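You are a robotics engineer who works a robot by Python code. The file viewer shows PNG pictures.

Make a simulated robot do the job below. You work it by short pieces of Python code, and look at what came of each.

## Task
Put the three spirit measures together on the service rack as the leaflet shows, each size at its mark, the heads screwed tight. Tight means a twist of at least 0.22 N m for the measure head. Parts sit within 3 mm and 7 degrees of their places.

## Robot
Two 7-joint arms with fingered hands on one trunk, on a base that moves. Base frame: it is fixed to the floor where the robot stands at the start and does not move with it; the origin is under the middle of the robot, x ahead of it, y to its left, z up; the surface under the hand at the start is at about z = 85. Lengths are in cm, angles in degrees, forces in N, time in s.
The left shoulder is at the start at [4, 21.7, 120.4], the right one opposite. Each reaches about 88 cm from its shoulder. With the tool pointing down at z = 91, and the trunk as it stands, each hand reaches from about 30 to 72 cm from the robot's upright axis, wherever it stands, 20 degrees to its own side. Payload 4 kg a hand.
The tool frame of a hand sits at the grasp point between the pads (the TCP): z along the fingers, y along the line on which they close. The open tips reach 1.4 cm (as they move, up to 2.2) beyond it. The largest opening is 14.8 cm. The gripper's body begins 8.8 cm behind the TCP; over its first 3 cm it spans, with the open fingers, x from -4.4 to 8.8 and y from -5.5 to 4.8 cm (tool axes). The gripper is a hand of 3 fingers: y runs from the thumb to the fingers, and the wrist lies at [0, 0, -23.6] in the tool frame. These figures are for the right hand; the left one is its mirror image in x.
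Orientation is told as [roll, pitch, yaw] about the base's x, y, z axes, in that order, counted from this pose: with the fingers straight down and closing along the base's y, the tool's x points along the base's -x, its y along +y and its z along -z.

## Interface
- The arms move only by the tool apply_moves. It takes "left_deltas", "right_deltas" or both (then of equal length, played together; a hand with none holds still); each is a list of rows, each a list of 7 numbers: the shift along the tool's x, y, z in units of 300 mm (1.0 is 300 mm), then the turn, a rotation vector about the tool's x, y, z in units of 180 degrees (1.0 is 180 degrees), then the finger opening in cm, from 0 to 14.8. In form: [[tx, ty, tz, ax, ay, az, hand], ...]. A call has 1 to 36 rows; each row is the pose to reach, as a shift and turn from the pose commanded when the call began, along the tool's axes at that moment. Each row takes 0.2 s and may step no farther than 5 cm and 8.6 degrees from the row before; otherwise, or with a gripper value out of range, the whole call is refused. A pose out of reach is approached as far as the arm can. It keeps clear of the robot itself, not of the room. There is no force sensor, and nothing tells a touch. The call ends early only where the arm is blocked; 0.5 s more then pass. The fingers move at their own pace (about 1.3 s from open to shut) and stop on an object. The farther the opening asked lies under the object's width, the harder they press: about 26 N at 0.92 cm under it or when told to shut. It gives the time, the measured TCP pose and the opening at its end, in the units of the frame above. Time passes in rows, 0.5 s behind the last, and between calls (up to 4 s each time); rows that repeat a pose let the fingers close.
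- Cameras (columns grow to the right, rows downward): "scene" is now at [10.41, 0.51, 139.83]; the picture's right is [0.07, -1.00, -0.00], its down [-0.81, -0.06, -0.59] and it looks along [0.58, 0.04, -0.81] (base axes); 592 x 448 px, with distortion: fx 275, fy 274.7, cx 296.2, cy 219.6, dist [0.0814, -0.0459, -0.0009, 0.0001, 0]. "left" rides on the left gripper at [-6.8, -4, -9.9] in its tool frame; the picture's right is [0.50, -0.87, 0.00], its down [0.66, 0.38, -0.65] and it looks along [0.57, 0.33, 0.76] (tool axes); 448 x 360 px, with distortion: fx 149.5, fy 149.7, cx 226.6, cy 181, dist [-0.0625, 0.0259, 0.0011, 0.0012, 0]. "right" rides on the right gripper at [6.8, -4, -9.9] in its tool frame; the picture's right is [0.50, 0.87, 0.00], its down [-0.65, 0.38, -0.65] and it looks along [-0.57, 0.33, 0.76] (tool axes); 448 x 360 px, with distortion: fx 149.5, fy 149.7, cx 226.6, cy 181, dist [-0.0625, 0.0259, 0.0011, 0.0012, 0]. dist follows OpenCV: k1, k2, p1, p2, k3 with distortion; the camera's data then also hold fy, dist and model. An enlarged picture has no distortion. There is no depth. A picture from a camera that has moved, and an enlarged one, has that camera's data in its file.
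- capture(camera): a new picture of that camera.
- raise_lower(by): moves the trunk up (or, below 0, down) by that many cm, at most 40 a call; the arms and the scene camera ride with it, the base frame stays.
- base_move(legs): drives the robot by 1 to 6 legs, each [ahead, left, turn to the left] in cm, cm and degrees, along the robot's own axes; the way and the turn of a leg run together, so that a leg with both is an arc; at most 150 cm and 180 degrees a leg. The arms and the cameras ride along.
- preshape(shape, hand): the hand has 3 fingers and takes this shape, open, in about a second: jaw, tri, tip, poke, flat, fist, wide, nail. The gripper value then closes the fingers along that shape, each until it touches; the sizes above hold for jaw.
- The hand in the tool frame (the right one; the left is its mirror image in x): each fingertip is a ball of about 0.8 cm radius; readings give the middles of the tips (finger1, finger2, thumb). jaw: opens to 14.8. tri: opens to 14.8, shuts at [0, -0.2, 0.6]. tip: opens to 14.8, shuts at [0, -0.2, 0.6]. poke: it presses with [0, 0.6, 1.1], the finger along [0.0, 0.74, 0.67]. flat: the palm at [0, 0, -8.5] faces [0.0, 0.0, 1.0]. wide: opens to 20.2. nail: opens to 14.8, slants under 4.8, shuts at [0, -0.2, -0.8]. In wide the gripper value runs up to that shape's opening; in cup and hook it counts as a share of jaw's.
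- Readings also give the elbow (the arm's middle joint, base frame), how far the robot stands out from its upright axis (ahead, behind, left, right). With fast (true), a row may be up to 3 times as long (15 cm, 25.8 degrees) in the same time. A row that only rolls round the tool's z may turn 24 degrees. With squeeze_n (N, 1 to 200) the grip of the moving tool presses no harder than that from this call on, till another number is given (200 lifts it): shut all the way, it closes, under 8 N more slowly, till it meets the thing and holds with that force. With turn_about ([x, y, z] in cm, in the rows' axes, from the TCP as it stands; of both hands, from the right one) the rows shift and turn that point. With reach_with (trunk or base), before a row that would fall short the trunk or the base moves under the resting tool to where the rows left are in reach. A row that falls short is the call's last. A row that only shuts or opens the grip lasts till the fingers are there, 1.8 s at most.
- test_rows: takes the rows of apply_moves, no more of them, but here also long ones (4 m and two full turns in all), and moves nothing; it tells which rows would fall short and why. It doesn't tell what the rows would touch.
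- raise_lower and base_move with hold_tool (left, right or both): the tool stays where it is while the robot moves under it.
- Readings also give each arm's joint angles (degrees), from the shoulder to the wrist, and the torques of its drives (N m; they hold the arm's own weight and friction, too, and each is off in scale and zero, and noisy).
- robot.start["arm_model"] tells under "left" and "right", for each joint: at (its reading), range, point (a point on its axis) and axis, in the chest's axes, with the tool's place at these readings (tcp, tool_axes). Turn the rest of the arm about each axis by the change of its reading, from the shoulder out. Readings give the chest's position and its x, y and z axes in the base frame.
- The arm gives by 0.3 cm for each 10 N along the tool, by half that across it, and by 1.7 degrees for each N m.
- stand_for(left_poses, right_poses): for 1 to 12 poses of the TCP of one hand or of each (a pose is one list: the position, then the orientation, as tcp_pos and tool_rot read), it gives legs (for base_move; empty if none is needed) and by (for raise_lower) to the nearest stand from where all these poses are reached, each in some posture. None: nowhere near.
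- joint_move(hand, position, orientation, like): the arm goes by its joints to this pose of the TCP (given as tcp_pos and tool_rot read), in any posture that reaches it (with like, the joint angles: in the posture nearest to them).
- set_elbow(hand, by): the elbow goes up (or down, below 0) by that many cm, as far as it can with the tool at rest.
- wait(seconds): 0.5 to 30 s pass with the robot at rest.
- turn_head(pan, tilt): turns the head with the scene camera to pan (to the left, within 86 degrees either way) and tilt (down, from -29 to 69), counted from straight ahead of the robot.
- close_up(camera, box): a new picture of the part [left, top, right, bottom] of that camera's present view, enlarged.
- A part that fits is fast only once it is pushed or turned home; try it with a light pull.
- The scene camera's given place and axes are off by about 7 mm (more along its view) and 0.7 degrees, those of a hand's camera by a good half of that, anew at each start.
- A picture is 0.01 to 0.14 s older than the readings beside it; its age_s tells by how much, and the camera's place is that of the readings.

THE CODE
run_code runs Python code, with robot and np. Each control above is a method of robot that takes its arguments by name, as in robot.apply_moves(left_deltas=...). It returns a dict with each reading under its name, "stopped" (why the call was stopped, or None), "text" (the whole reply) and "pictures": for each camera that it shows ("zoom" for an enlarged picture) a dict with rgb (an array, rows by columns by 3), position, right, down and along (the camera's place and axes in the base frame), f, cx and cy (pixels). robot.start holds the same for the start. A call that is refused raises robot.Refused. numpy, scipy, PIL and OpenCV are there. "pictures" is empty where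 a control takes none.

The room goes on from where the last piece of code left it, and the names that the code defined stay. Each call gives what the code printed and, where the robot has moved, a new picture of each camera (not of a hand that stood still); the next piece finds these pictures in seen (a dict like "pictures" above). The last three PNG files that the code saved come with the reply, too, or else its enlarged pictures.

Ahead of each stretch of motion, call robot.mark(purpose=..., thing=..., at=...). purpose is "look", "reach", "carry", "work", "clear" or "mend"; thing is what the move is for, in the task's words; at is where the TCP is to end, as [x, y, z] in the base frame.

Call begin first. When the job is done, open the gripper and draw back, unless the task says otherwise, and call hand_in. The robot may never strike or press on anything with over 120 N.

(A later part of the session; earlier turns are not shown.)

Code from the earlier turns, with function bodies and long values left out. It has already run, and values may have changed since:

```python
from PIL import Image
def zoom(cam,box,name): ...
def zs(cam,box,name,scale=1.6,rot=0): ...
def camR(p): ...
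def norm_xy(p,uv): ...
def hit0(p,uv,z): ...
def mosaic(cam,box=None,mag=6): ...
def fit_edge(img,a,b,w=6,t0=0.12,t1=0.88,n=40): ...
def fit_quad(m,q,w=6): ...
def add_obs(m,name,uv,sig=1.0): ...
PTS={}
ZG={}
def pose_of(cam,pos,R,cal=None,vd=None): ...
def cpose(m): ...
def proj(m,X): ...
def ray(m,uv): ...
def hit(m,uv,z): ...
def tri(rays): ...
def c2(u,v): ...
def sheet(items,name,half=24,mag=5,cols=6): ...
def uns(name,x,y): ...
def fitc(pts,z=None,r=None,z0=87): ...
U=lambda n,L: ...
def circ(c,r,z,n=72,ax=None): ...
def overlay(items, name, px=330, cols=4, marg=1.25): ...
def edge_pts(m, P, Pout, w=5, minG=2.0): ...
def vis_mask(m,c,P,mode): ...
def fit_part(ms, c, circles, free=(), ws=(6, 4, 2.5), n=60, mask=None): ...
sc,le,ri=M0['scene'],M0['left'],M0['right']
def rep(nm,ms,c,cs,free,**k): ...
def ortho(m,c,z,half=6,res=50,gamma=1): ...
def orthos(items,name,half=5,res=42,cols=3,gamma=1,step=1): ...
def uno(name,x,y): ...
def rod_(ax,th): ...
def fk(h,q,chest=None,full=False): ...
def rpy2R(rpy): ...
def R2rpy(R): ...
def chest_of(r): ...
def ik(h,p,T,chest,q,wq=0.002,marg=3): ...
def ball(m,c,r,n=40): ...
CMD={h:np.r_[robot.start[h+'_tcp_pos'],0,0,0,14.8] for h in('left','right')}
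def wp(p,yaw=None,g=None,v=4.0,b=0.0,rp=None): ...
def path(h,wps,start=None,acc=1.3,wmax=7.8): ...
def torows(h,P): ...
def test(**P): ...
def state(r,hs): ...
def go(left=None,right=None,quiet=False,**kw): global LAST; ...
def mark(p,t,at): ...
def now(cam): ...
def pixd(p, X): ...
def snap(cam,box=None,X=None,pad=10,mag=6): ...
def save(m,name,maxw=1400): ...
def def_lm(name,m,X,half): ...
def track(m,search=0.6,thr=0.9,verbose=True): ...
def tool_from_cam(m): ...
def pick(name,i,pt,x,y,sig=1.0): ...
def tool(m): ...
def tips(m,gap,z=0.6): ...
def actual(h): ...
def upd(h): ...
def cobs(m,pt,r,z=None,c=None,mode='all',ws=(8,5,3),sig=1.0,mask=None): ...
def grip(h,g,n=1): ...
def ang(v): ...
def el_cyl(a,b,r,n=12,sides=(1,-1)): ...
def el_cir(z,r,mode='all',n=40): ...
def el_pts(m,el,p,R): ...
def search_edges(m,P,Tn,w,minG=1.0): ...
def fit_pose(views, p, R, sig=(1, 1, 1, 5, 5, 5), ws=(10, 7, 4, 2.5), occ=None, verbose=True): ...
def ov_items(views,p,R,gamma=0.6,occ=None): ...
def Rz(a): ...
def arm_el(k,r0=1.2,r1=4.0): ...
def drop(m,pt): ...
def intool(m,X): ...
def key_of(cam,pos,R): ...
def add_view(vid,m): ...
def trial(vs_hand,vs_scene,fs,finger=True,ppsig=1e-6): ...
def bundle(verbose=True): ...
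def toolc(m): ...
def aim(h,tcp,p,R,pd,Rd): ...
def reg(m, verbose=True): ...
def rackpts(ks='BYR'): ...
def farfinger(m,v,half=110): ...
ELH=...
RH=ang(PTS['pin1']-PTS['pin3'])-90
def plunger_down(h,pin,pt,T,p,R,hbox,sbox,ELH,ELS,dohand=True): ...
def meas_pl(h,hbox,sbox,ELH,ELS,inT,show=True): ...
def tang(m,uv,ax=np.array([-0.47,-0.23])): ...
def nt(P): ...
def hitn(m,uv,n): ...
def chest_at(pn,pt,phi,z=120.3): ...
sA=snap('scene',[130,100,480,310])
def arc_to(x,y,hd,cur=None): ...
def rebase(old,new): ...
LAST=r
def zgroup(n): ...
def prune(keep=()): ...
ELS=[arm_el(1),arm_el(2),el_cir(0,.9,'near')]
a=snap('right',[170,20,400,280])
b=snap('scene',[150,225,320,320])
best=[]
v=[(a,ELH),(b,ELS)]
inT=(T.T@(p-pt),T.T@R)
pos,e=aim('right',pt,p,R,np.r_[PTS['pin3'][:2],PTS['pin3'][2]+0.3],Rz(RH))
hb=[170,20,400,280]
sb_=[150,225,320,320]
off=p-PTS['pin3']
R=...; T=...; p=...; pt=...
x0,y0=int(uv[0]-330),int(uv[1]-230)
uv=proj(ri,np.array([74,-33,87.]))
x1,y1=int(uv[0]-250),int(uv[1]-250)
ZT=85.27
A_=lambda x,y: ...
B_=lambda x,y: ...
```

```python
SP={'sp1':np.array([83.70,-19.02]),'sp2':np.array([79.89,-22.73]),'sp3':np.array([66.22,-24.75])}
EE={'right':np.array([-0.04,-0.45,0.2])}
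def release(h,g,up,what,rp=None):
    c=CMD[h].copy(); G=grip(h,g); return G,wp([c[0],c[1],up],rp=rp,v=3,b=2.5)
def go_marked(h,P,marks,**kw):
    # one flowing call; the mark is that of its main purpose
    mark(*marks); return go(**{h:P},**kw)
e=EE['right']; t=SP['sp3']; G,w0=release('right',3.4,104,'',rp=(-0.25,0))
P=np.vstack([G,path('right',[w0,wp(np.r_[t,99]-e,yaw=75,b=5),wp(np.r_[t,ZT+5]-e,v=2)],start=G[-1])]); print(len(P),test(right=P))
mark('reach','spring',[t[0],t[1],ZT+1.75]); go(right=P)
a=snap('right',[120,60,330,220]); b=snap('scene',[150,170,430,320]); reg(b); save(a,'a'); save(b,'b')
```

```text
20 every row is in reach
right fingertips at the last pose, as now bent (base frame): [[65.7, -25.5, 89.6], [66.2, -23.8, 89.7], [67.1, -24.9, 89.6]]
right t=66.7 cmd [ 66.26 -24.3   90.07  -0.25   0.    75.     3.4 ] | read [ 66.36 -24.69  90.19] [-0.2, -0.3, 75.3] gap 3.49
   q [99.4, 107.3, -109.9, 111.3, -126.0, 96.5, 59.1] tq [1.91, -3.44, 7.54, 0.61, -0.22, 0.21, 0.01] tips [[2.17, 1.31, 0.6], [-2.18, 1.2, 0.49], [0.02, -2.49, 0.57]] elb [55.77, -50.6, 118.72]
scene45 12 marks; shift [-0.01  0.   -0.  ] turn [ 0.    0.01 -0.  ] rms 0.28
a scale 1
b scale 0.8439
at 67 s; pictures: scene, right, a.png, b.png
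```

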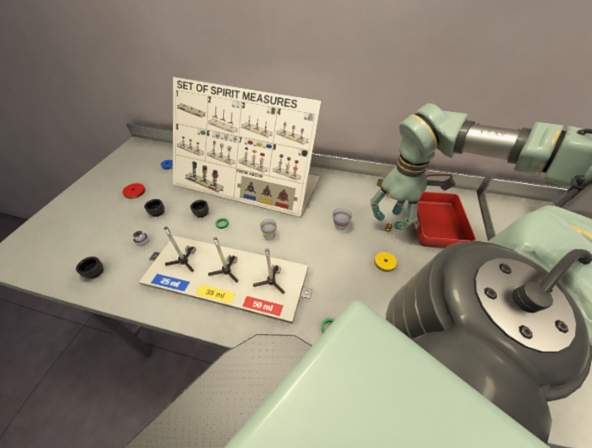

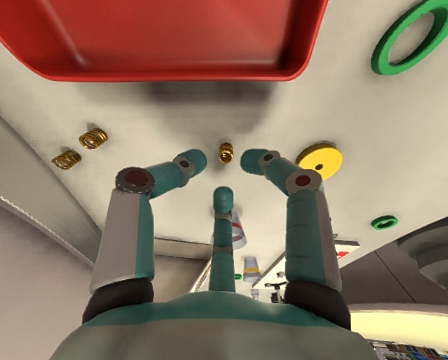

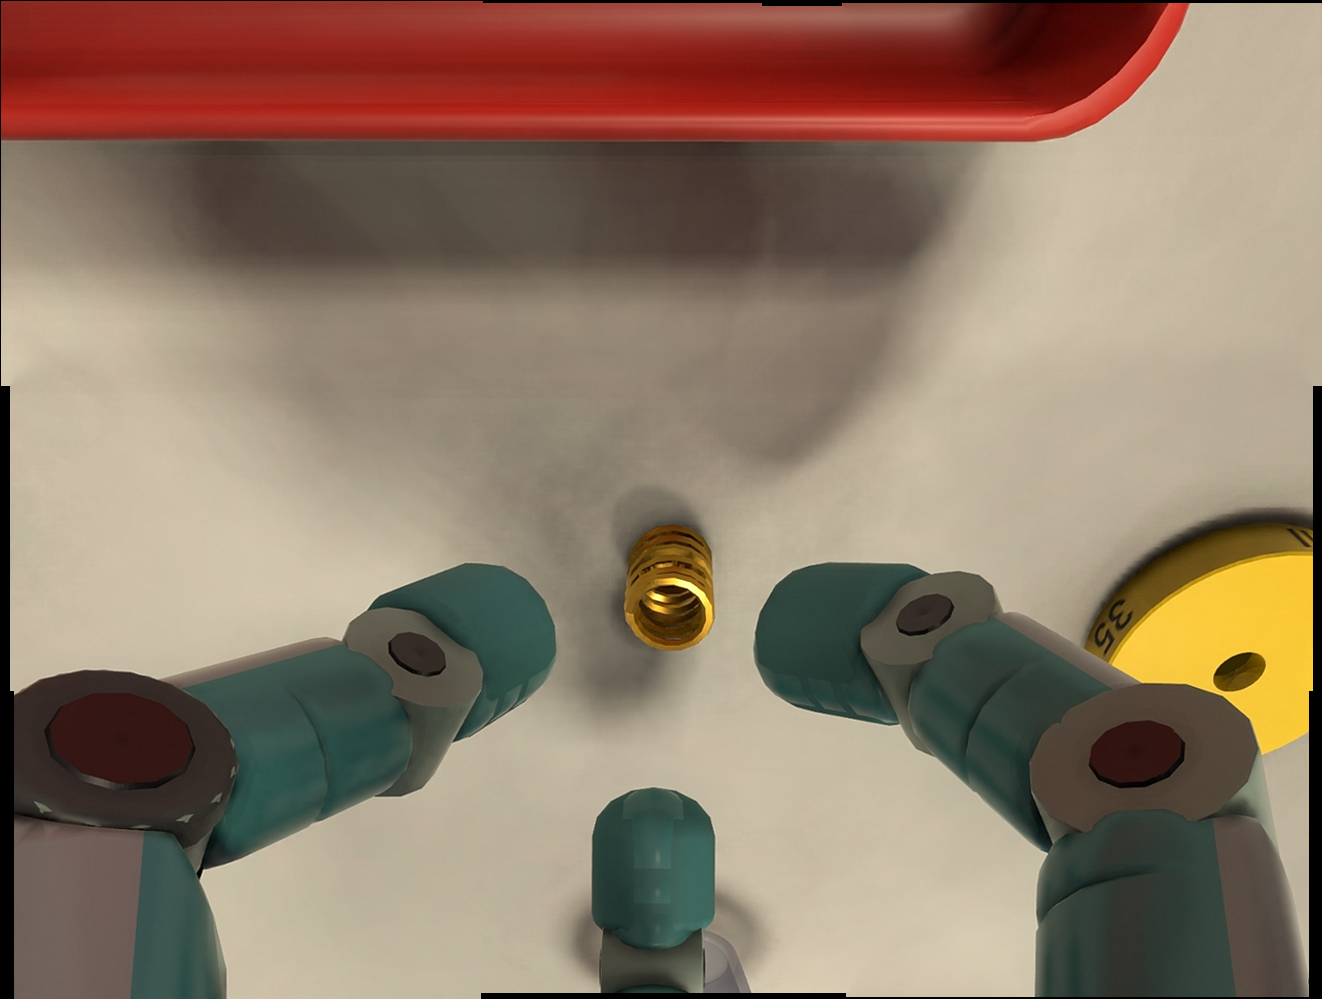

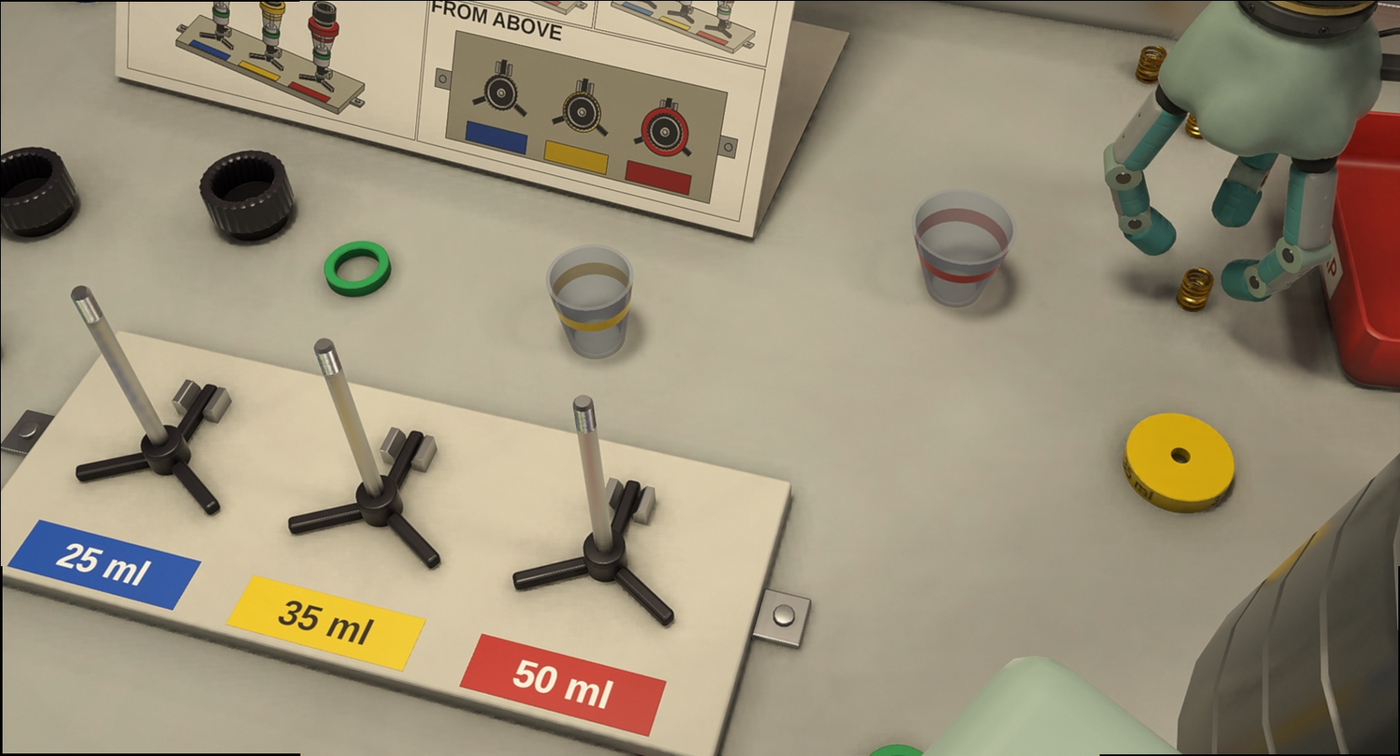

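```python
SPR=[el_cir(1.85,.75,'all'),el_cir(1.85,.55,'all'),el_cir(0.05,.75,'near'),el_cyl([0,0,.2],[0,0,1.7],.74,8)]
cobs(a,'diY',0.45); reg(a)
for i in(1,2,3):
    c_=cobs(b,f't{i}',0.3,z=98.8,ws=(4,2.5)); 
    if i==3: PTS['t3']=np.r_[c_,98.8]
def locate(m,els,p,ws=(12,8,5,3),sigz=1e-3):
    return fit_pose([(m,els)],p,np.eye(3),sig=(1,1,sigz,1e-3,1e-3,1e-3),ws=ws)[0]
ph=locate(a,SPR,np.r_[SP['sp3'],ZT]); ps=locate(b,SPR,np.r_[SP['sp3'],ZT],ws=(4,3,2))
pj,Rj=fit_pose([(a,SPR),(b,SPR)],ph,np.eye(3),sig=(1,1,1,1e-3,1e-3,1e-3),ws=(4,3,2))
pt,T=toolc(a); print('tool',pt,R2rpy(T),'true-cmd',pt-CMD['right'][:3])
overlay(ov_items([(a,SPR)],ph,np.eye(3),1)+ov_items([(b,SPR)],ps,np.eye(3),1),'a',px=500,cols=2,marg=1.3)
```

```text
right44 diY shift [-0.06  0.02] (0.84, 17)
right44 1 marks; shift [ 0.03 -0.   -0.03] turn [-0.   -0.01 -0.  ] rms 0.02
scene45 t1 shift [-0.    0.02] (0.14, 56)
scene45 t2 shift [0.01 0.02] (0.17, 51)
scene45 t3 shift [-0.05  0.07] (0.16, 54)
fit [ 66.36 -24.69  85.27] rpy [0. 0. 0.] sd [0.01 0.01 0.   0.   0.   0.  ] med 0.73 n 78
fit [ 66.19 -24.8   85.27] rpy [ 0. -0.  0.] sd [0.02 0.01 0.   0.   0.   0.  ] med 0.39 n 80
fit [ 66.36 -24.68  85.22] rpy [ 0. -0. -0.] sd [0.01 0.01 0.02 0.   0.   0.  ] med 0.4 n 128
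tool [ 66.53 -24.56  90.11] [-0.06 -0.22 75.34] true-cmd [ 0.27 -0.26  0.04]
at 67 s; pictures: a.png
```

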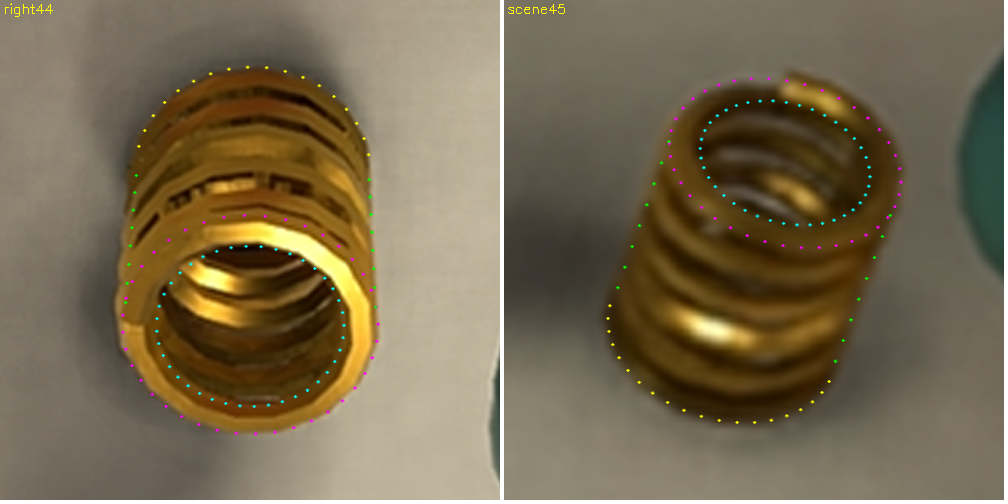

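```python
drop(a,'diY')
def pick_carry(h,a,p,zg,sq,what,to,yaw,lift,e2,hover,zc=105,via=(),vd=1.5):
    pt,T=toolc(a); e=pt-CMD[h][:3]; c=CMD[h]
    P1=path(h,[wp(np.r_[p[:2]-e[:2],c[2]-1.0],v=1.2,b=0.5),wp(np.r_[p[:2],zg]-e,v=vd)])
    G=P1[-1:].copy(); G[0,6]=0
    P2=path(h,[wp(G[0,:3]+[0,0,lift],v=2.5,b=4)]+[wp(np.array(q)-e2,b=6) for q in via]+[wp(np.r_[to[:2],zc]-e2,yaw=yaw,b=2),wp(np.r_[to[:2],hover]-e2,v=1.2)],start=G[0])
    tx=test(**{h:P1}); assert 'every row' in tx,tx
    go(**{h:np.vstack([P1,P1[-1:],G])},squeeze_n=sq)
    return P2
def carry(h,P2,what,at):
    tx=test(**{h:P2}); assert 'every row' in tx,tx
    mark('carry',what,at); go(**{h:P2})
EE['right']=np.array([-0.02,-0.52,0.33])
P2=pick_carry('right',a,ph,ZT+1.8,8,'spring',PTS['t1'],120,10,EE['right'],101.4)
a=snap('right',[190,120,260,200]); save(a,'a')
```

```text
right t=69.6 cmd [ 66.1  -24.43  87.03  -0.25   0.    75.     0.  ] | read [ 66.36 -24.94  87.18] [-0.2, -0.2, 75.3] gap 1.22
   q [99.3, 106.4, -115.8, 110.3, -124.8, 89.0, 62.7] tq [2.51, -4.02, 7.64, 0.43, -0.15, 0.3, -0.04] tips [[1.14, 0.74, 0.5], [-1.15, 0.65, 0.52], [-0.05, -1.41, 0.58]] elb [55.89, -50.52, 118.39]
a scale 1
at 70 s; pictures: scene, right, a.png
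```

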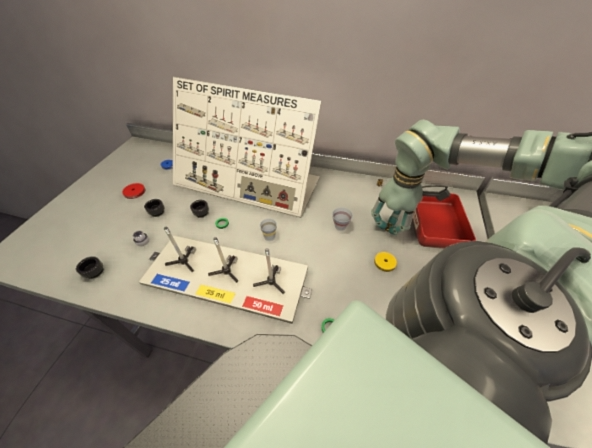

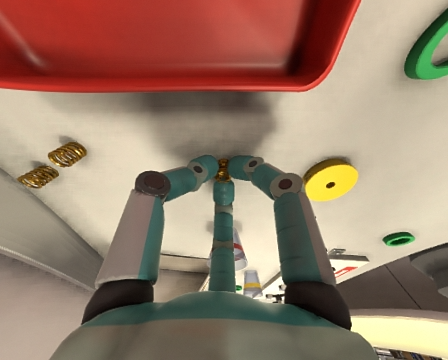

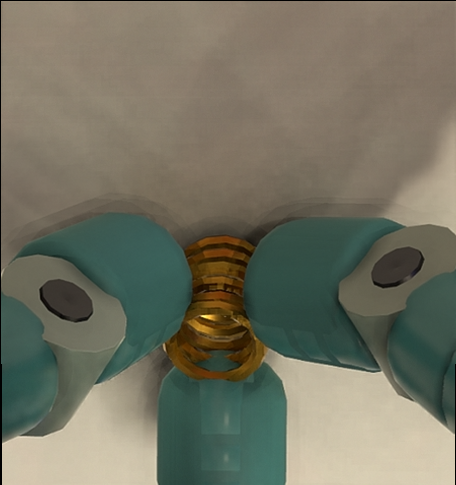

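```python
a0=a
carry('right',P2,'spring of the 25 ml measure',[*PTS['t1'][:2],91])
a=snap('right',[170,40,380,220]); b=snap('scene',[140,195,320,320]); reg(a); reg(b); save(a,'a'); save(b,'b')
```

```text
right t=75.2 cmd [ 36.77  19.03 101.07  -0.25   0.   120.     0.  ] | read [ 36.68  18.38 101.4 ] [0.0, -0.1, 120.4] gap 1.33
   q [96.2, 30.5, -91.8, 91.9, -120.9, 110.8, 63.7] tq [19.26, -1.15, 7.82, -0.46, -0.13, 0.28, -0.08] tips [[1.09, 0.52, 0.47], [-1.22, 0.7, 0.42], [-0.01, -1.4, 0.43]] elb [52.09, -5.35, 124.65]
right47 7 marks; shift [-0.05 -0.04 -0.02] turn [-0.04 -0.    0.02] rms 0.26
scene48 12 marks; shift [-0.01  0.    0.  ] turn [0.01 0.01 0.  ] rms 0.18
a scale 1
b scale 1
at 75 s; pictures: scene, right, a.png, b.png
```

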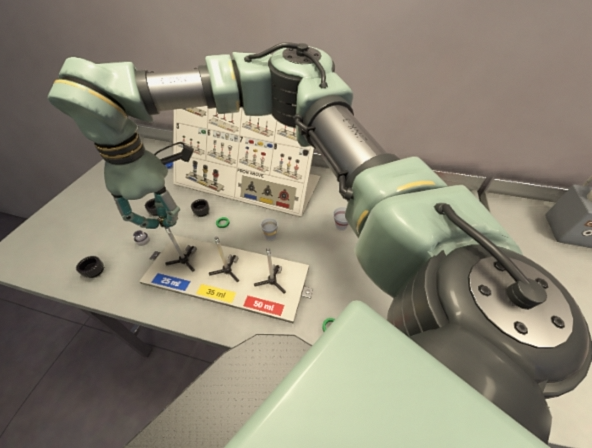

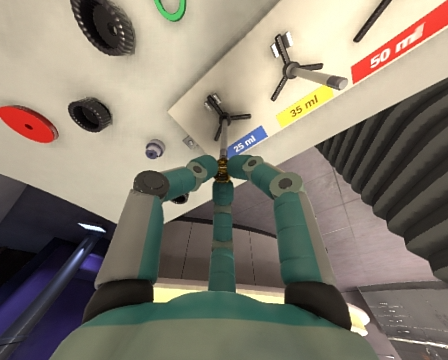

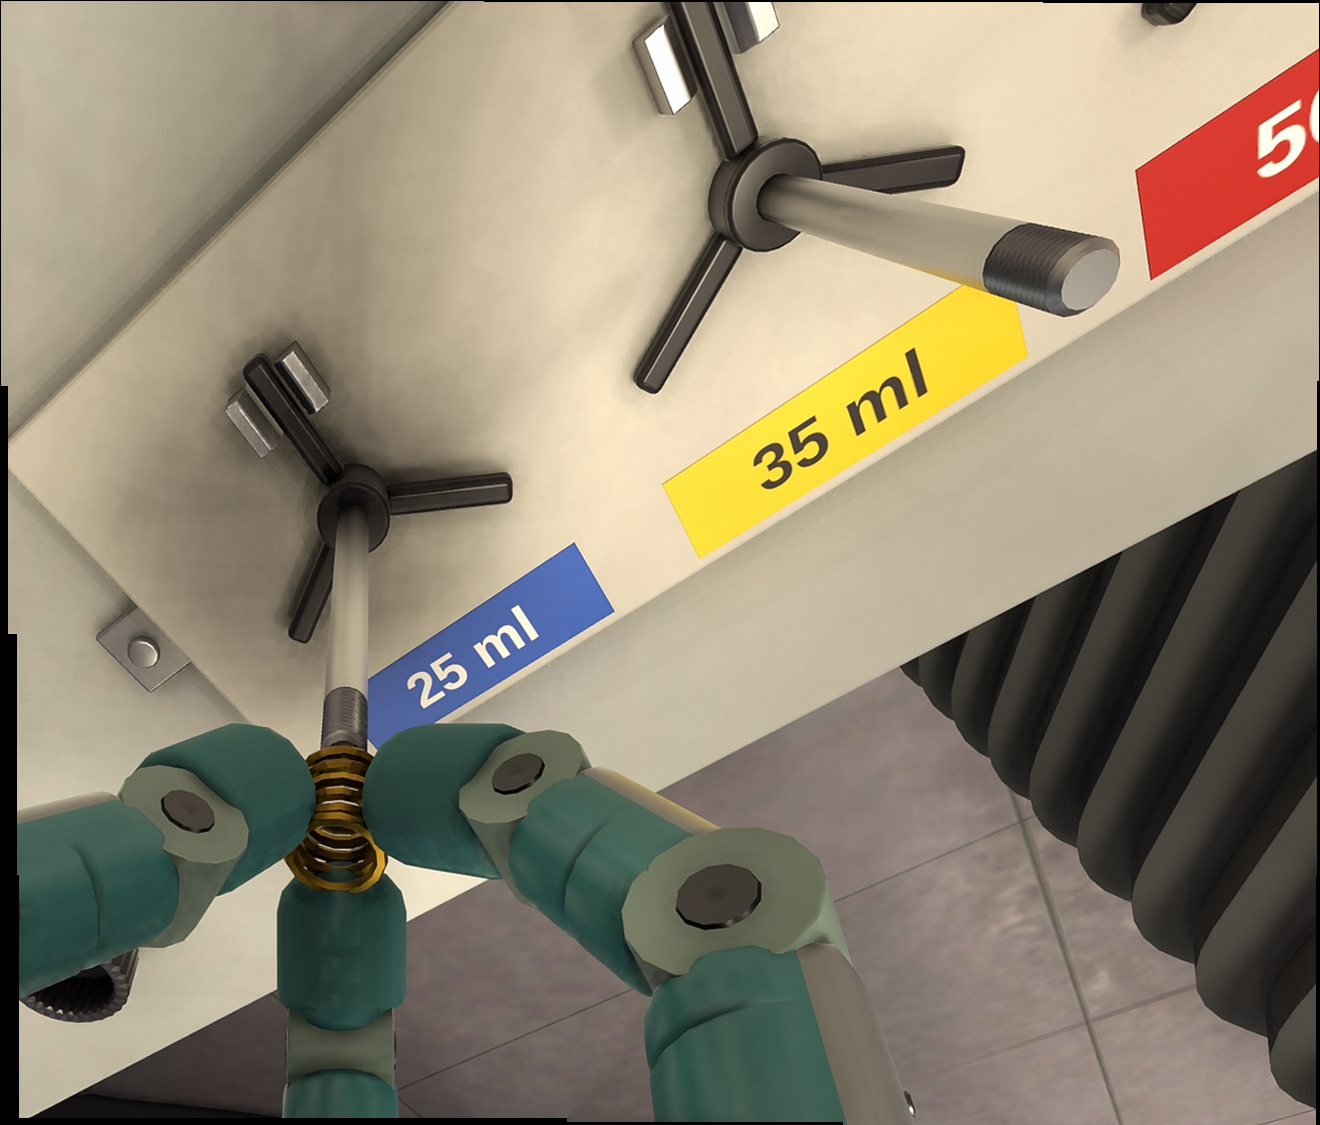

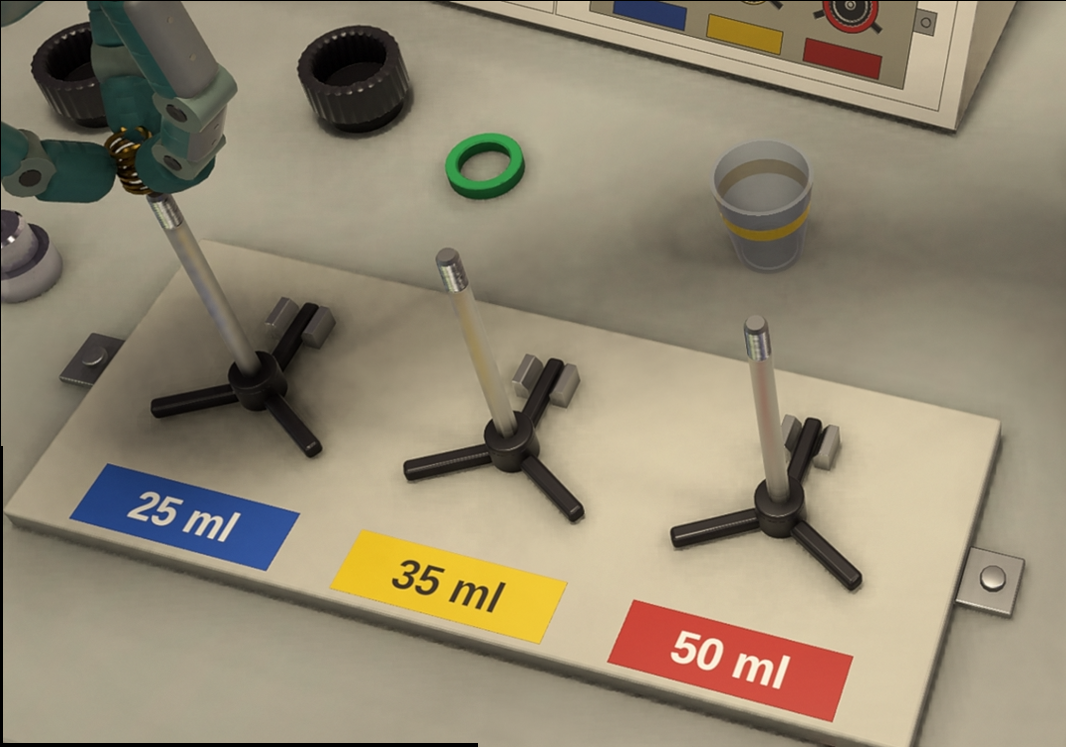

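```python
def caps(pt,T,g,dz=0):
    rho=g/2+0.8; out=[]
    for az in (30,150,270):
        d=np.array([np.cos(np.radians(az)),np.sin(np.radians(az)),0]); z=np.array([0,0,1.]); f=lambda r,zz: pt+T@(d*r+z*zz)
        k=1.25 if az!=270 else 0.9
        A,B,C,D=f(rho+0.25,0.35+dz),f(rho+k,-0.7+dz),f(0.45*rho+4.5,-3.8),f(4,-9.5)
        out+=[(A,B,1.13),(B,C,1.25),(C,D,1.45)]
    out.append((pt+T@[0,0,-12.5],pt+T@[0,0,-14],4.6)); out.append((pt+T@[0,0,-14],pt+T@[0,0,-26],3.8))
    return out
def mkocc(cs,hand=None):
    def occ(m,P):
        o,_=cpose(m); L=np.linalg.norm(P-o,axis=1); d=(P-o)/L[:,None]; res=np.zeros(len(P),bool)
        for A,B,r in (cs[:9] if m['cam']==hand else cs):
            for t in np.linspace(0,1,7):
                c=A+(B-A)*t; s=np.clip(d@(c-o),0,L); res|=np.linalg.norm(o+d*s[:,None]-c,axis=1)<r
        return res
    return occ
def rod_els(z0=4,z1=12.1,tip=True): return [el_cyl([0,0,z0],[0,0,10.4],.385,14),el_cyl([0,0,10.8],[0,0,z1],.39,8)]+([el_cir(12.4,.3,'all',24)] if tip else [])
def fit_rod(i,views,occ=None,sig=(.3,.3,.05,.7,.7,1e-3)):
    p,R=fit_pose(views,np.r_[PTS[f't{i}'][:2],ZG['lab']-0.04],np.eye(3),sig=sig,ws=(7,5,3,2.5),occ=occ); return p+R[:,2]*12.4,p,R
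SPR=[el_cir(1.92,.75,'all'),el_cir(1.92,.55,'all'),el_cir(0.05,.75,'near'),el_cyl([0,0,.2],[0,0,1.7],.74,8)]
pt,T=toolc(a); oc=mkocc(caps(pt,T,1.3),'right')
vr=[(a,rod_els(4,11.8,False)),(b,rod_els(3,12.1,True))]
tip,pr,Rr=fit_rod(1,vr); print('tip',tip,PTS['t1'])
vs=[(a,SPR),(b,SPR)]
p,R=fit_pose(vs,pt+[0,0,-1.85],np.eye(3),sig=(.3,.3,.3,4,4,1e-3),ws=(10,7,4,2.5),occ=oc)
print('bottom off',p-tip,'top off',p+R[:,2]*2-tip,'in tool',T.T@(p-pt),'tool-tip',pt-tip,'true-cmd',pt-CMD['right'][:3])
overlay(ov_items(vs,p,R,0.7,oc)+ov_items(vr,pr,Rr,0.8),'a',px=560,cols=2,marg=1.3)
```

```text
fit [36.75 18.53 86.44] rpy [ 0.13 -0.11 -0.  ] sd [0.03 0.03 0.03 0.15 0.16 0.  ] med 0.18 n 89
tip [36.73 18.5  98.84] [36.75 18.51 98.79]
fit [36.67 18.4  99.5 ] rpy [-5.51  0.11 -0.01] sd [0.02 0.03 0.02 0.91 0.72 0.  ] med 0.56 n 83
bottom off [-0.06 -0.1   0.66] top off [-0.05  0.09  2.65] in tool [ 0.06 -0.    1.89] tool-tip [-0.09 -0.06  2.55] true-cmd [-0.13 -0.58  0.32]
at 75 s; pictures: a.png
```

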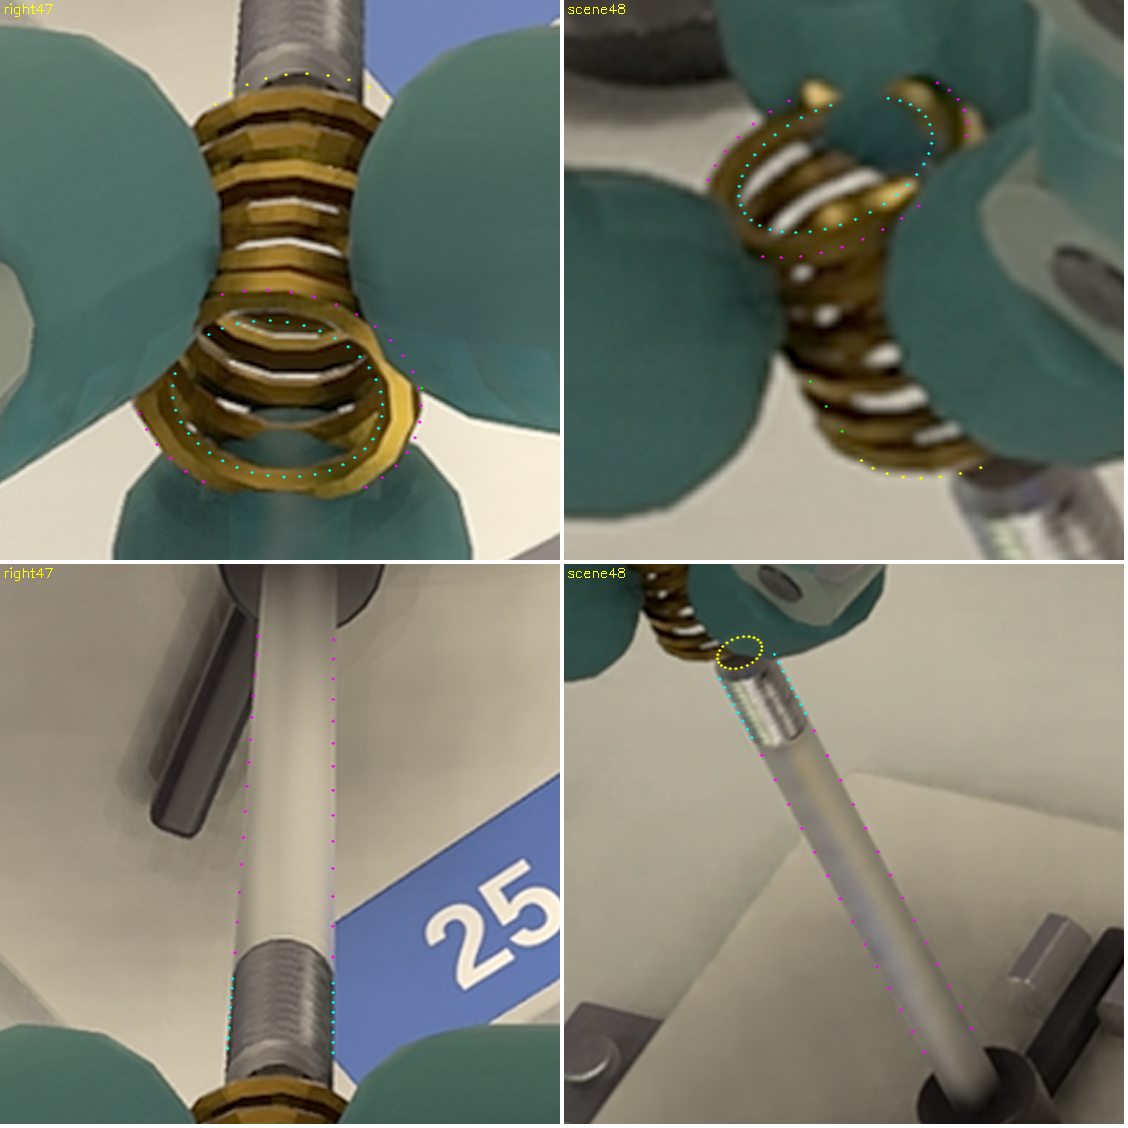

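```python
p,R=fit_pose(vs,pt+[0,0,-1.72],np.eye(3),sig=(.3,.3,.3,4,4,1e-3),ws=(4,3,2),occ=oc); print(p-tip,p+R[:,2]*2-tip)
inT=(T.T@(p-pt),T.T@R); mid=p+R[:,2]*0.6-tip; c=CMD['right']
go(right=path('right',[wp(c[:3]+[-mid[0],-mid[1],-0.35],v=0.4,b=0.15),wp(c[:3]+[-mid[0],-mid[1],-2.3],v=0.6)]))
a=snap('right',[170,40,380,220]); b=snap('scene',[140,195,320,320]); reg(a); reg(b)
pt,T=toolc(a); oc=mkocc(caps(pt,T,1.3),'right'); vr=[(a,rod_els(3,10.4,False)[:1]),(b,rod_els(3,12.1,False)[:1])]; vs=[(a,SPR),(b,SPR)]
tip,pr,Rr=fit_rod(1,vr,oc); p,R=fit_pose(vs,pt+T@inT[0],T@inT[1],sig=(.3,.3,.3,4,4,1e-3),ws=(4,3,2),occ=oc)
print('tip',tip,'bottom off',p-tip,'in tool',T.T@(p-pt),'true-cmd',pt-CMD['right'][:3])
overlay(ov_items(vs,p,R,0.7,oc),'a',px=560,cols=2,marg=2)
```

```text
fit [36.59 18.45 99.64] rpy [-0.21  1.01 -0.  ] sd [0.02 0.03 0.01 0.96 0.68 0.  ] med 0.46 n 69
[-0.14 -0.05  0.8 ] [-0.11 -0.05  2.8 ]
right t=76.7 cmd [ 36.9   19.08  98.77  -0.25   0.   120.     0.  ] | read [36.85 18.33 99.02] [0.0, -0.1, 120.4] gap 1.33
   q [93.8, 30.7, -92.1, 92.0, -121.9, 108.7, 64.5] tq [18.88, -1.47, 7.94, -0.23, -0.25, 0.21, 0.02] tips [[1.09, 0.52, 0.47], [-1.22, 0.7, 0.42], [-0.01, -1.4, 0.43]] elb [52.28, -5.32, 122.88]
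right49 6 marks; shift [-0.01  0.1   0.01] turn [-0.02 -0.01 -0.04] rms 0.28
scene48 12 marks; shift [-0.  0.  0.] turn [ 0.01  0.01 -0.  ] rms 0.19
fit [36.8  18.55 86.41] rpy [-0.25  0.05 -0.  ] sd [0.04 0.03 0.05 0.26 0.3  0.  ] med 0.29 n 40
fit [36.82 18.52 97.42] rpy [ 0.51 -0.19  0.02] sd [0.03 0.04 0.01 1.07 0.9  0.  ] med 0.37 n 67
tip [36.82 18.61 98.81] bottom off [ 0.01 -0.09 -1.4 ] in tool [-0.02  0.02  1.76] true-cmd [-0.05 -0.58  0.41]
at 77 s; pictures: scene, right, a.png
```

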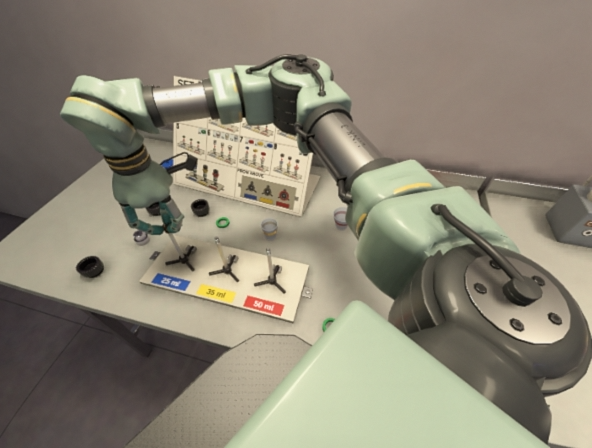

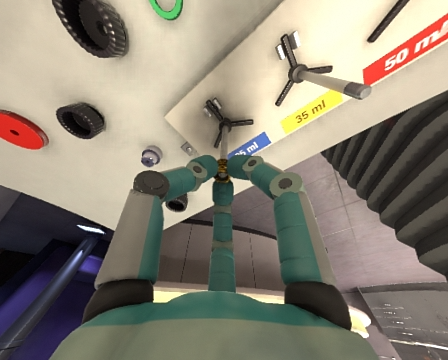

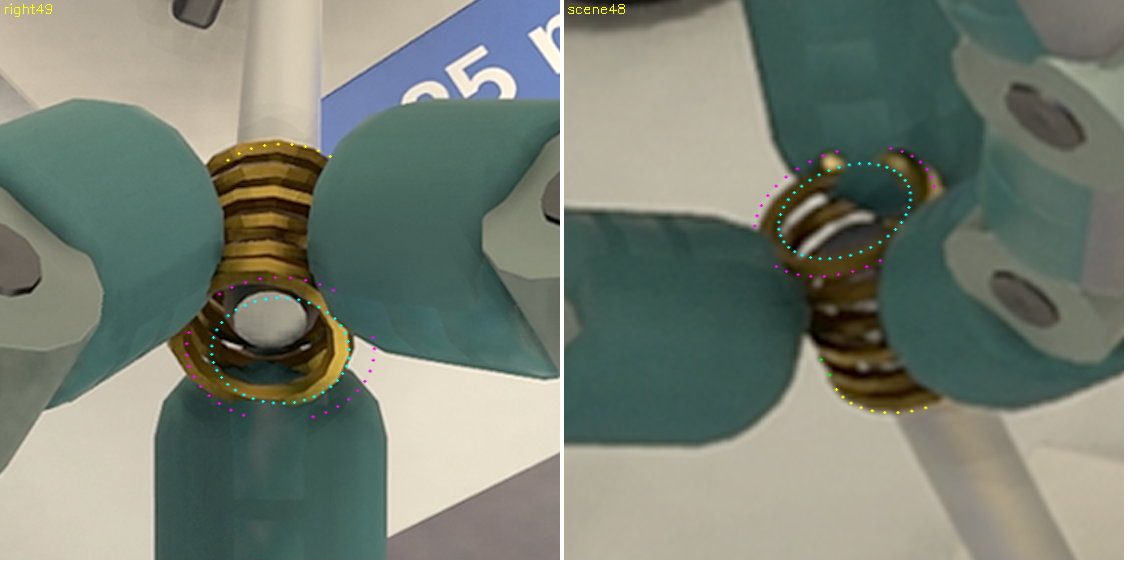

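```python
c=CMD['right']
go(right=path('right',[wp([c[0],c[1]+0.03,90.75],v=2.0)]))
a=snap('right',[190,100,260,290],mag=4); save(a,'c')
e=np.array([0.15,-0.35,0.1]); t=SP['sp2']; G,w0=release('right',3.4,104.5,'')
P=np.vstack([G,path('right',[w0,wp([55,-12,103.5],b=8),wp(np.r_[t,99]-e,yaw=75,b=5),wp(np.r_[t,ZT+5]-e,v=2)],start=G[-1])]); print(len(P),test(right=P))
```

```text
right t=78.4 cmd [ 36.9   19.11  90.75  -0.25   0.   120.     0.  ] | read [36.64 18.38 90.92] [0.0, -0.1, 120.4] gap 1.32
   q [85.0, 30.3, -93.3, 91.2, -126.2, 101.2, 68.2] tq [18.89, -0.52, 7.96, 0.46, -0.22, 0.21, 0.02] tips [[1.21, 0.67, 0.61], [-1.22, 0.7, 0.42], [-0.01, -1.4, 0.43]] elb [52.12, -5.54, 118.12]
c scale 1
28 every row is in reach
right fingertips at the last pose, as now bent (base frame): [[79.0, -23.8, 89.7], [79.6, -21.4, 89.8], [81.3, -23.1, 89.8]]
at 78 s; pictures: scene, right, c.png
```

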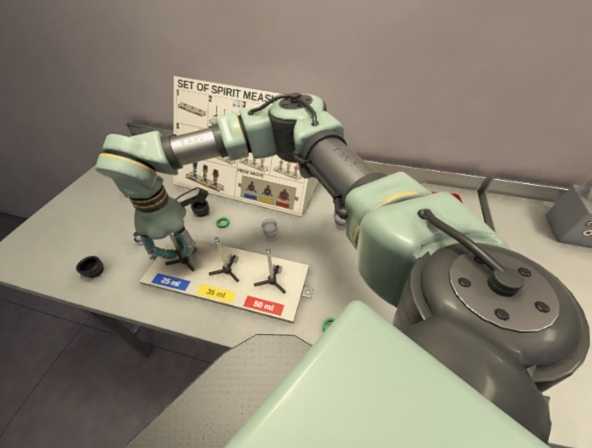

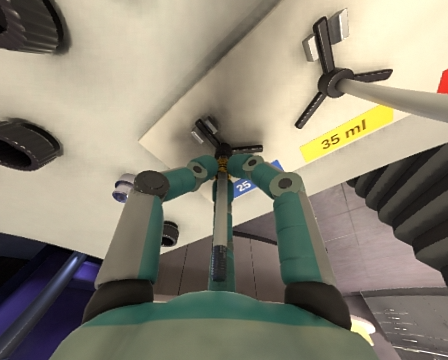

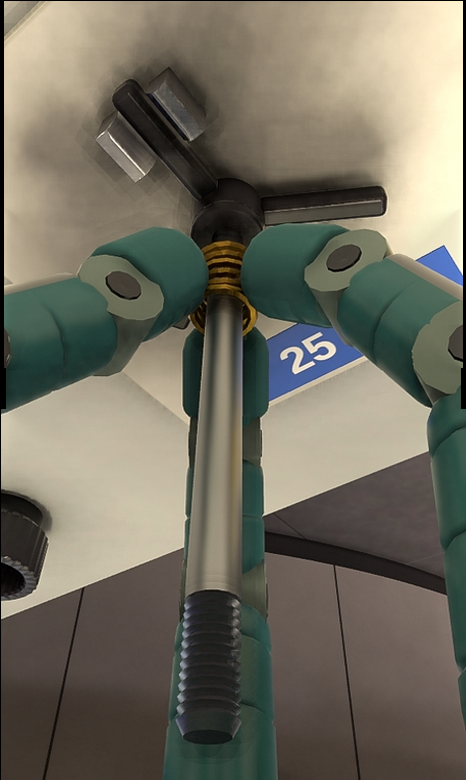

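```python
mark('reach','spring',[t[0],t[1],ZT+1.8]); go(right=P)
a=snap('right',[120,90,300,220]); b=snap('scene',[150,160,430,320]); reg(b)
ph=locate(a,SPR,np.r_[SP['sp2'],ZT]); pt,T=toolc(a); print('tool',pt,R2rpy(T),'true-cmd',pt-CMD['right'][:3],'rel',ph-pt)
save(a,'b'); save(b,'c'); overlay(ov_items([(a,SPR)],ph,np.eye(3),1),'a',px=400,cols=1,marg=1.3)
```

```text
right t=86.0 cmd [ 79.74 -22.38  90.17  -0.25   0.    75.     3.4 ] | read [ 80.02 -22.86  90.22] [-0.1, -0.2, 75.2] gap 3.44
   q [92.4, 92.3, -105.1, 74.2, -114.1, 92.5, 37.3] tq [5.74, -1.52, 7.69, -0.41, -0.21, 0.34, 0.01] tips [[2.11, 1.19, 0.62], [-2.23, 1.18, 0.5], [0.02, -2.52, 0.61]] elb [59.9, -42.14, 119.7]
scene53 12 marks; shift [-0.01  0.   -0.  ] turn [ 0.01  0.01 -0.  ] rms 0.28
fit [ 79.87 -22.78  85.27] rpy [ 0.  0. -0.] sd [0.01 0.01 0.   0.   0.   0.  ] med 1.03 n 83
tool [ 79.82 -22.77  90.24] [ 0.   -0.18 75.25] true-cmd [ 0.08 -0.39  0.07] rel [ 0.05 -0.   -4.97]
b scale 1
c scale 0.8444
at 86 s; pictures: scene, right, b.png, c.png, a.png
```

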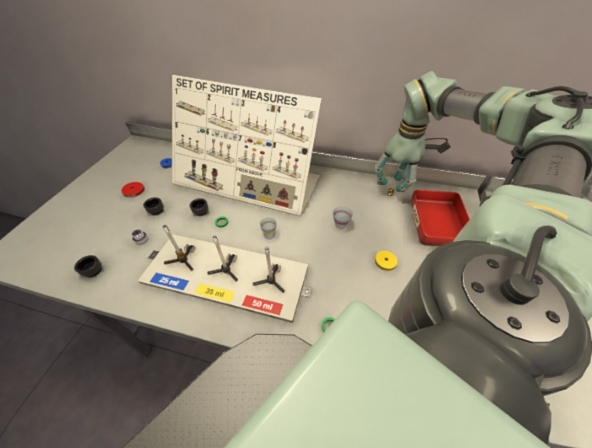

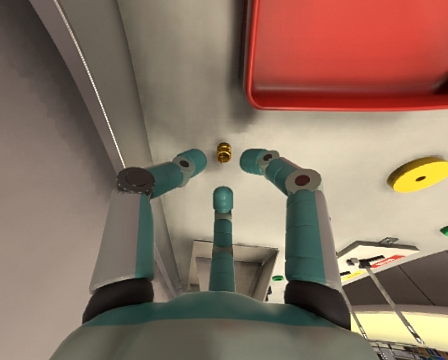

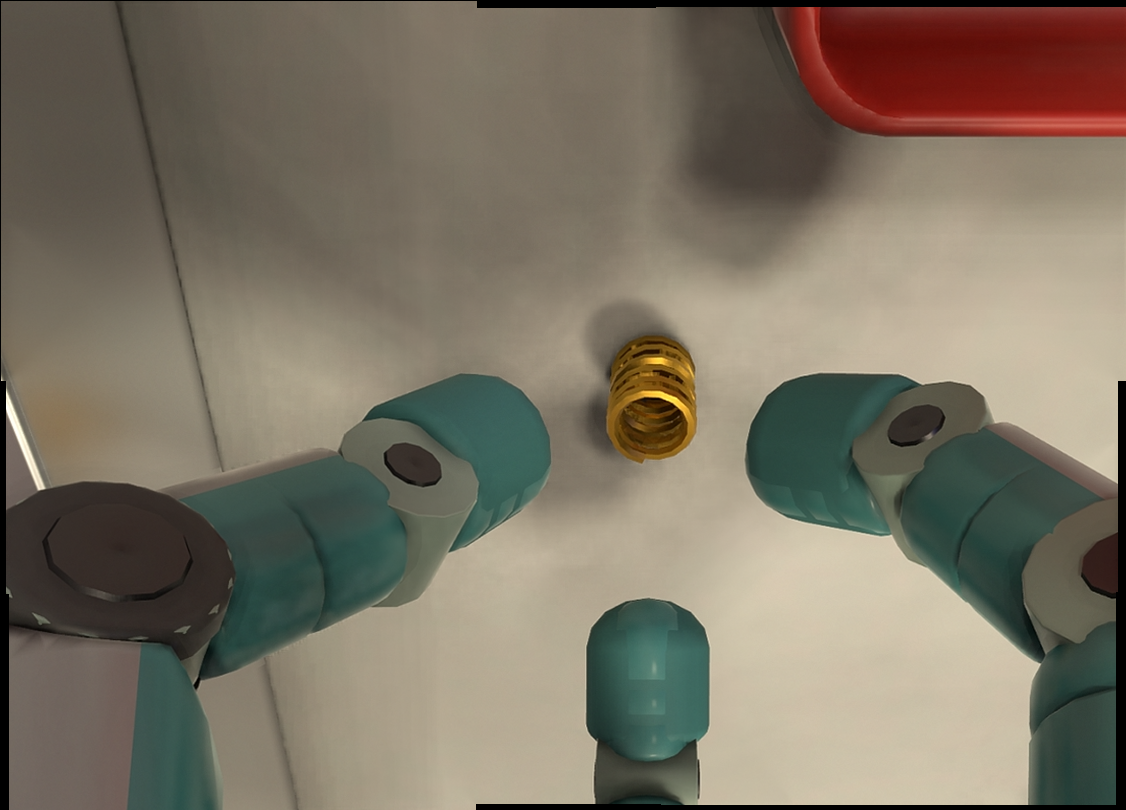

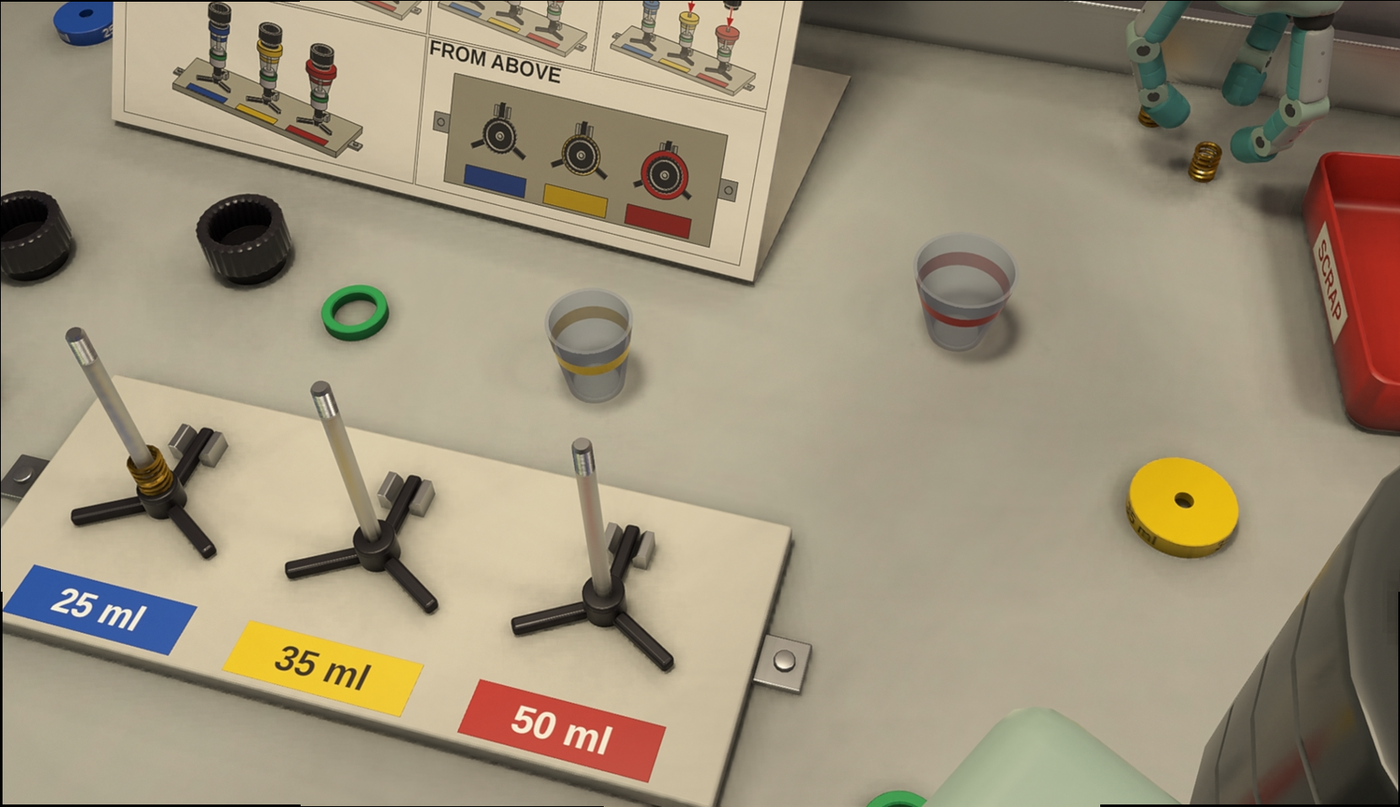

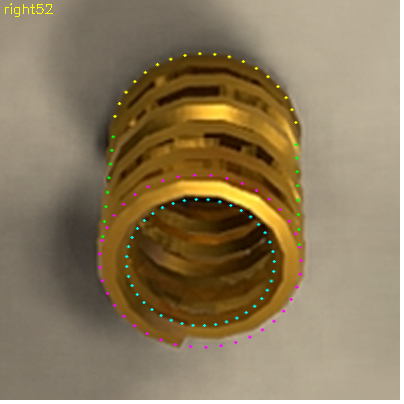

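```python
EE['right']=np.array([-0.07,-0.56,0.35])
P2=pick_carry('right',a,ph,ZT+1.8,8,'spring',PTS['t2'],120,10,EE['right'],101.3)
print(LAST['right_finger_gap'])
w_s=snap('scene',[360,50,470,210]); w_h=snap('right',[0,0,448,360],mag=3); w_t=toolc(w_h)
if 1.0<LAST['right_finger_gap']<1.6:
    carry('right',P2,'spring of the 35 ml measure',[*PTS['t2'][:2],91])
    a=snap('right',[170,40,380,220]); b=snap('scene',[140,195,320,320]); reg(a); reg(b)
    pt,T=toolc(a); oc=mkocc(caps(pt,T,1.3),'right')
    vr=[(a,rod_els(4,11.8,False)),(b,rod_els(3,12.1,True))]; tip,pr,Rr=fit_rod(2,vr,oc); print('tip',tip,PTS['t2'])
    vs=[(a,SPR),(b,SPR)]; p,R=fit_pose(vs,pt+T@[0,0,1.76],np.eye(3),sig=(.3,.3,.3,3,3,1e-3),ws=(5,4,3,2),occ=oc)
    print('bottom off',p-tip,'top off',p+R[:,2]*2-tip,'in tool',T.T@(p-pt),'tool-tip',pt-tip,'true-cmd',pt-CMD['right'][:3])
    overlay(ov_items(vs,p,R,0.7,oc),'a',px=560,cols=2,marg=2)
save(w_s,'b'); save(w_h,'c')
```

```text
right t=88.8 cmd [ 79.79 -22.38  87.    -0.25   0.    75.     0.  ] | read [ 79.83 -22.74  87.06] [-0.1, -0.2, 75.2] gap 1.12
   q [88.5, 90.7, -108.2, 72.7, -108.2, 84.2, 40.1] tq [5.99, -1.04, 7.15, -1.08, -0.13, 0.26, -0.02] tips [[1.07, 0.51, 0.53], [-1.34, 0.86, 0.49], [-0.02, -1.16, 0.48]] elb [60.14, -41.3, 119.43]
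1.12
right t=94.5 cmd [ 38.26   8.13 100.95  -0.25   0.   120.     0.  ] | read [ 38.27   7.34 101.32] [-0.4, 0.0, 120.5] gap 1.16
   q [94.4, 45.4, -86.7, 116.9, -123.3, 115.6, 71.6] tq [15.69, -1.28, 7.69, -0.38, -0.16, 0.22, -0.08] tips [[1.13, 0.63, 0.61], [-1.42, 0.72, 0.55], [-0.02, -1.16, 0.48]] elb [57.46, -13.22, 122.74]
right56 6 marks; shift [-0.03 -0.11 -0.09] turn [-0.02 -0.    0.03] rms 0.12
scene57 12 marks; shift [-0.01  0.    0.  ] turn [0.01 0.01 0.  ] rms 0.18
fit [38.22  7.59 86.45] rpy [ 0.07 -0.21 -0.  ] sd [0.03 0.03 0.03 0.15 0.18 0.  ] med 0.18 n 92
tip [38.17  7.57 98.85] [38.19  7.57 98.84]
fit [38.36  7.51 99.53] rpy [ 0.61 -2.41 -0.01] sd [0.03 0.03 0.01 0.86 0.78 0.  ] med 0.51 n 70
bottom off [ 0.19 -0.06  0.68] top off [ 0.11 -0.08  2.68] in tool [-0.01 -0.06  1.79] tool-tip [ 0.14 -0.11  2.47] true-cmd [ 0.05 -0.67  0.37]
b scale 1
c scale 1
at 94 s; pictures: scene, right, a.png, b.png, c.png
```

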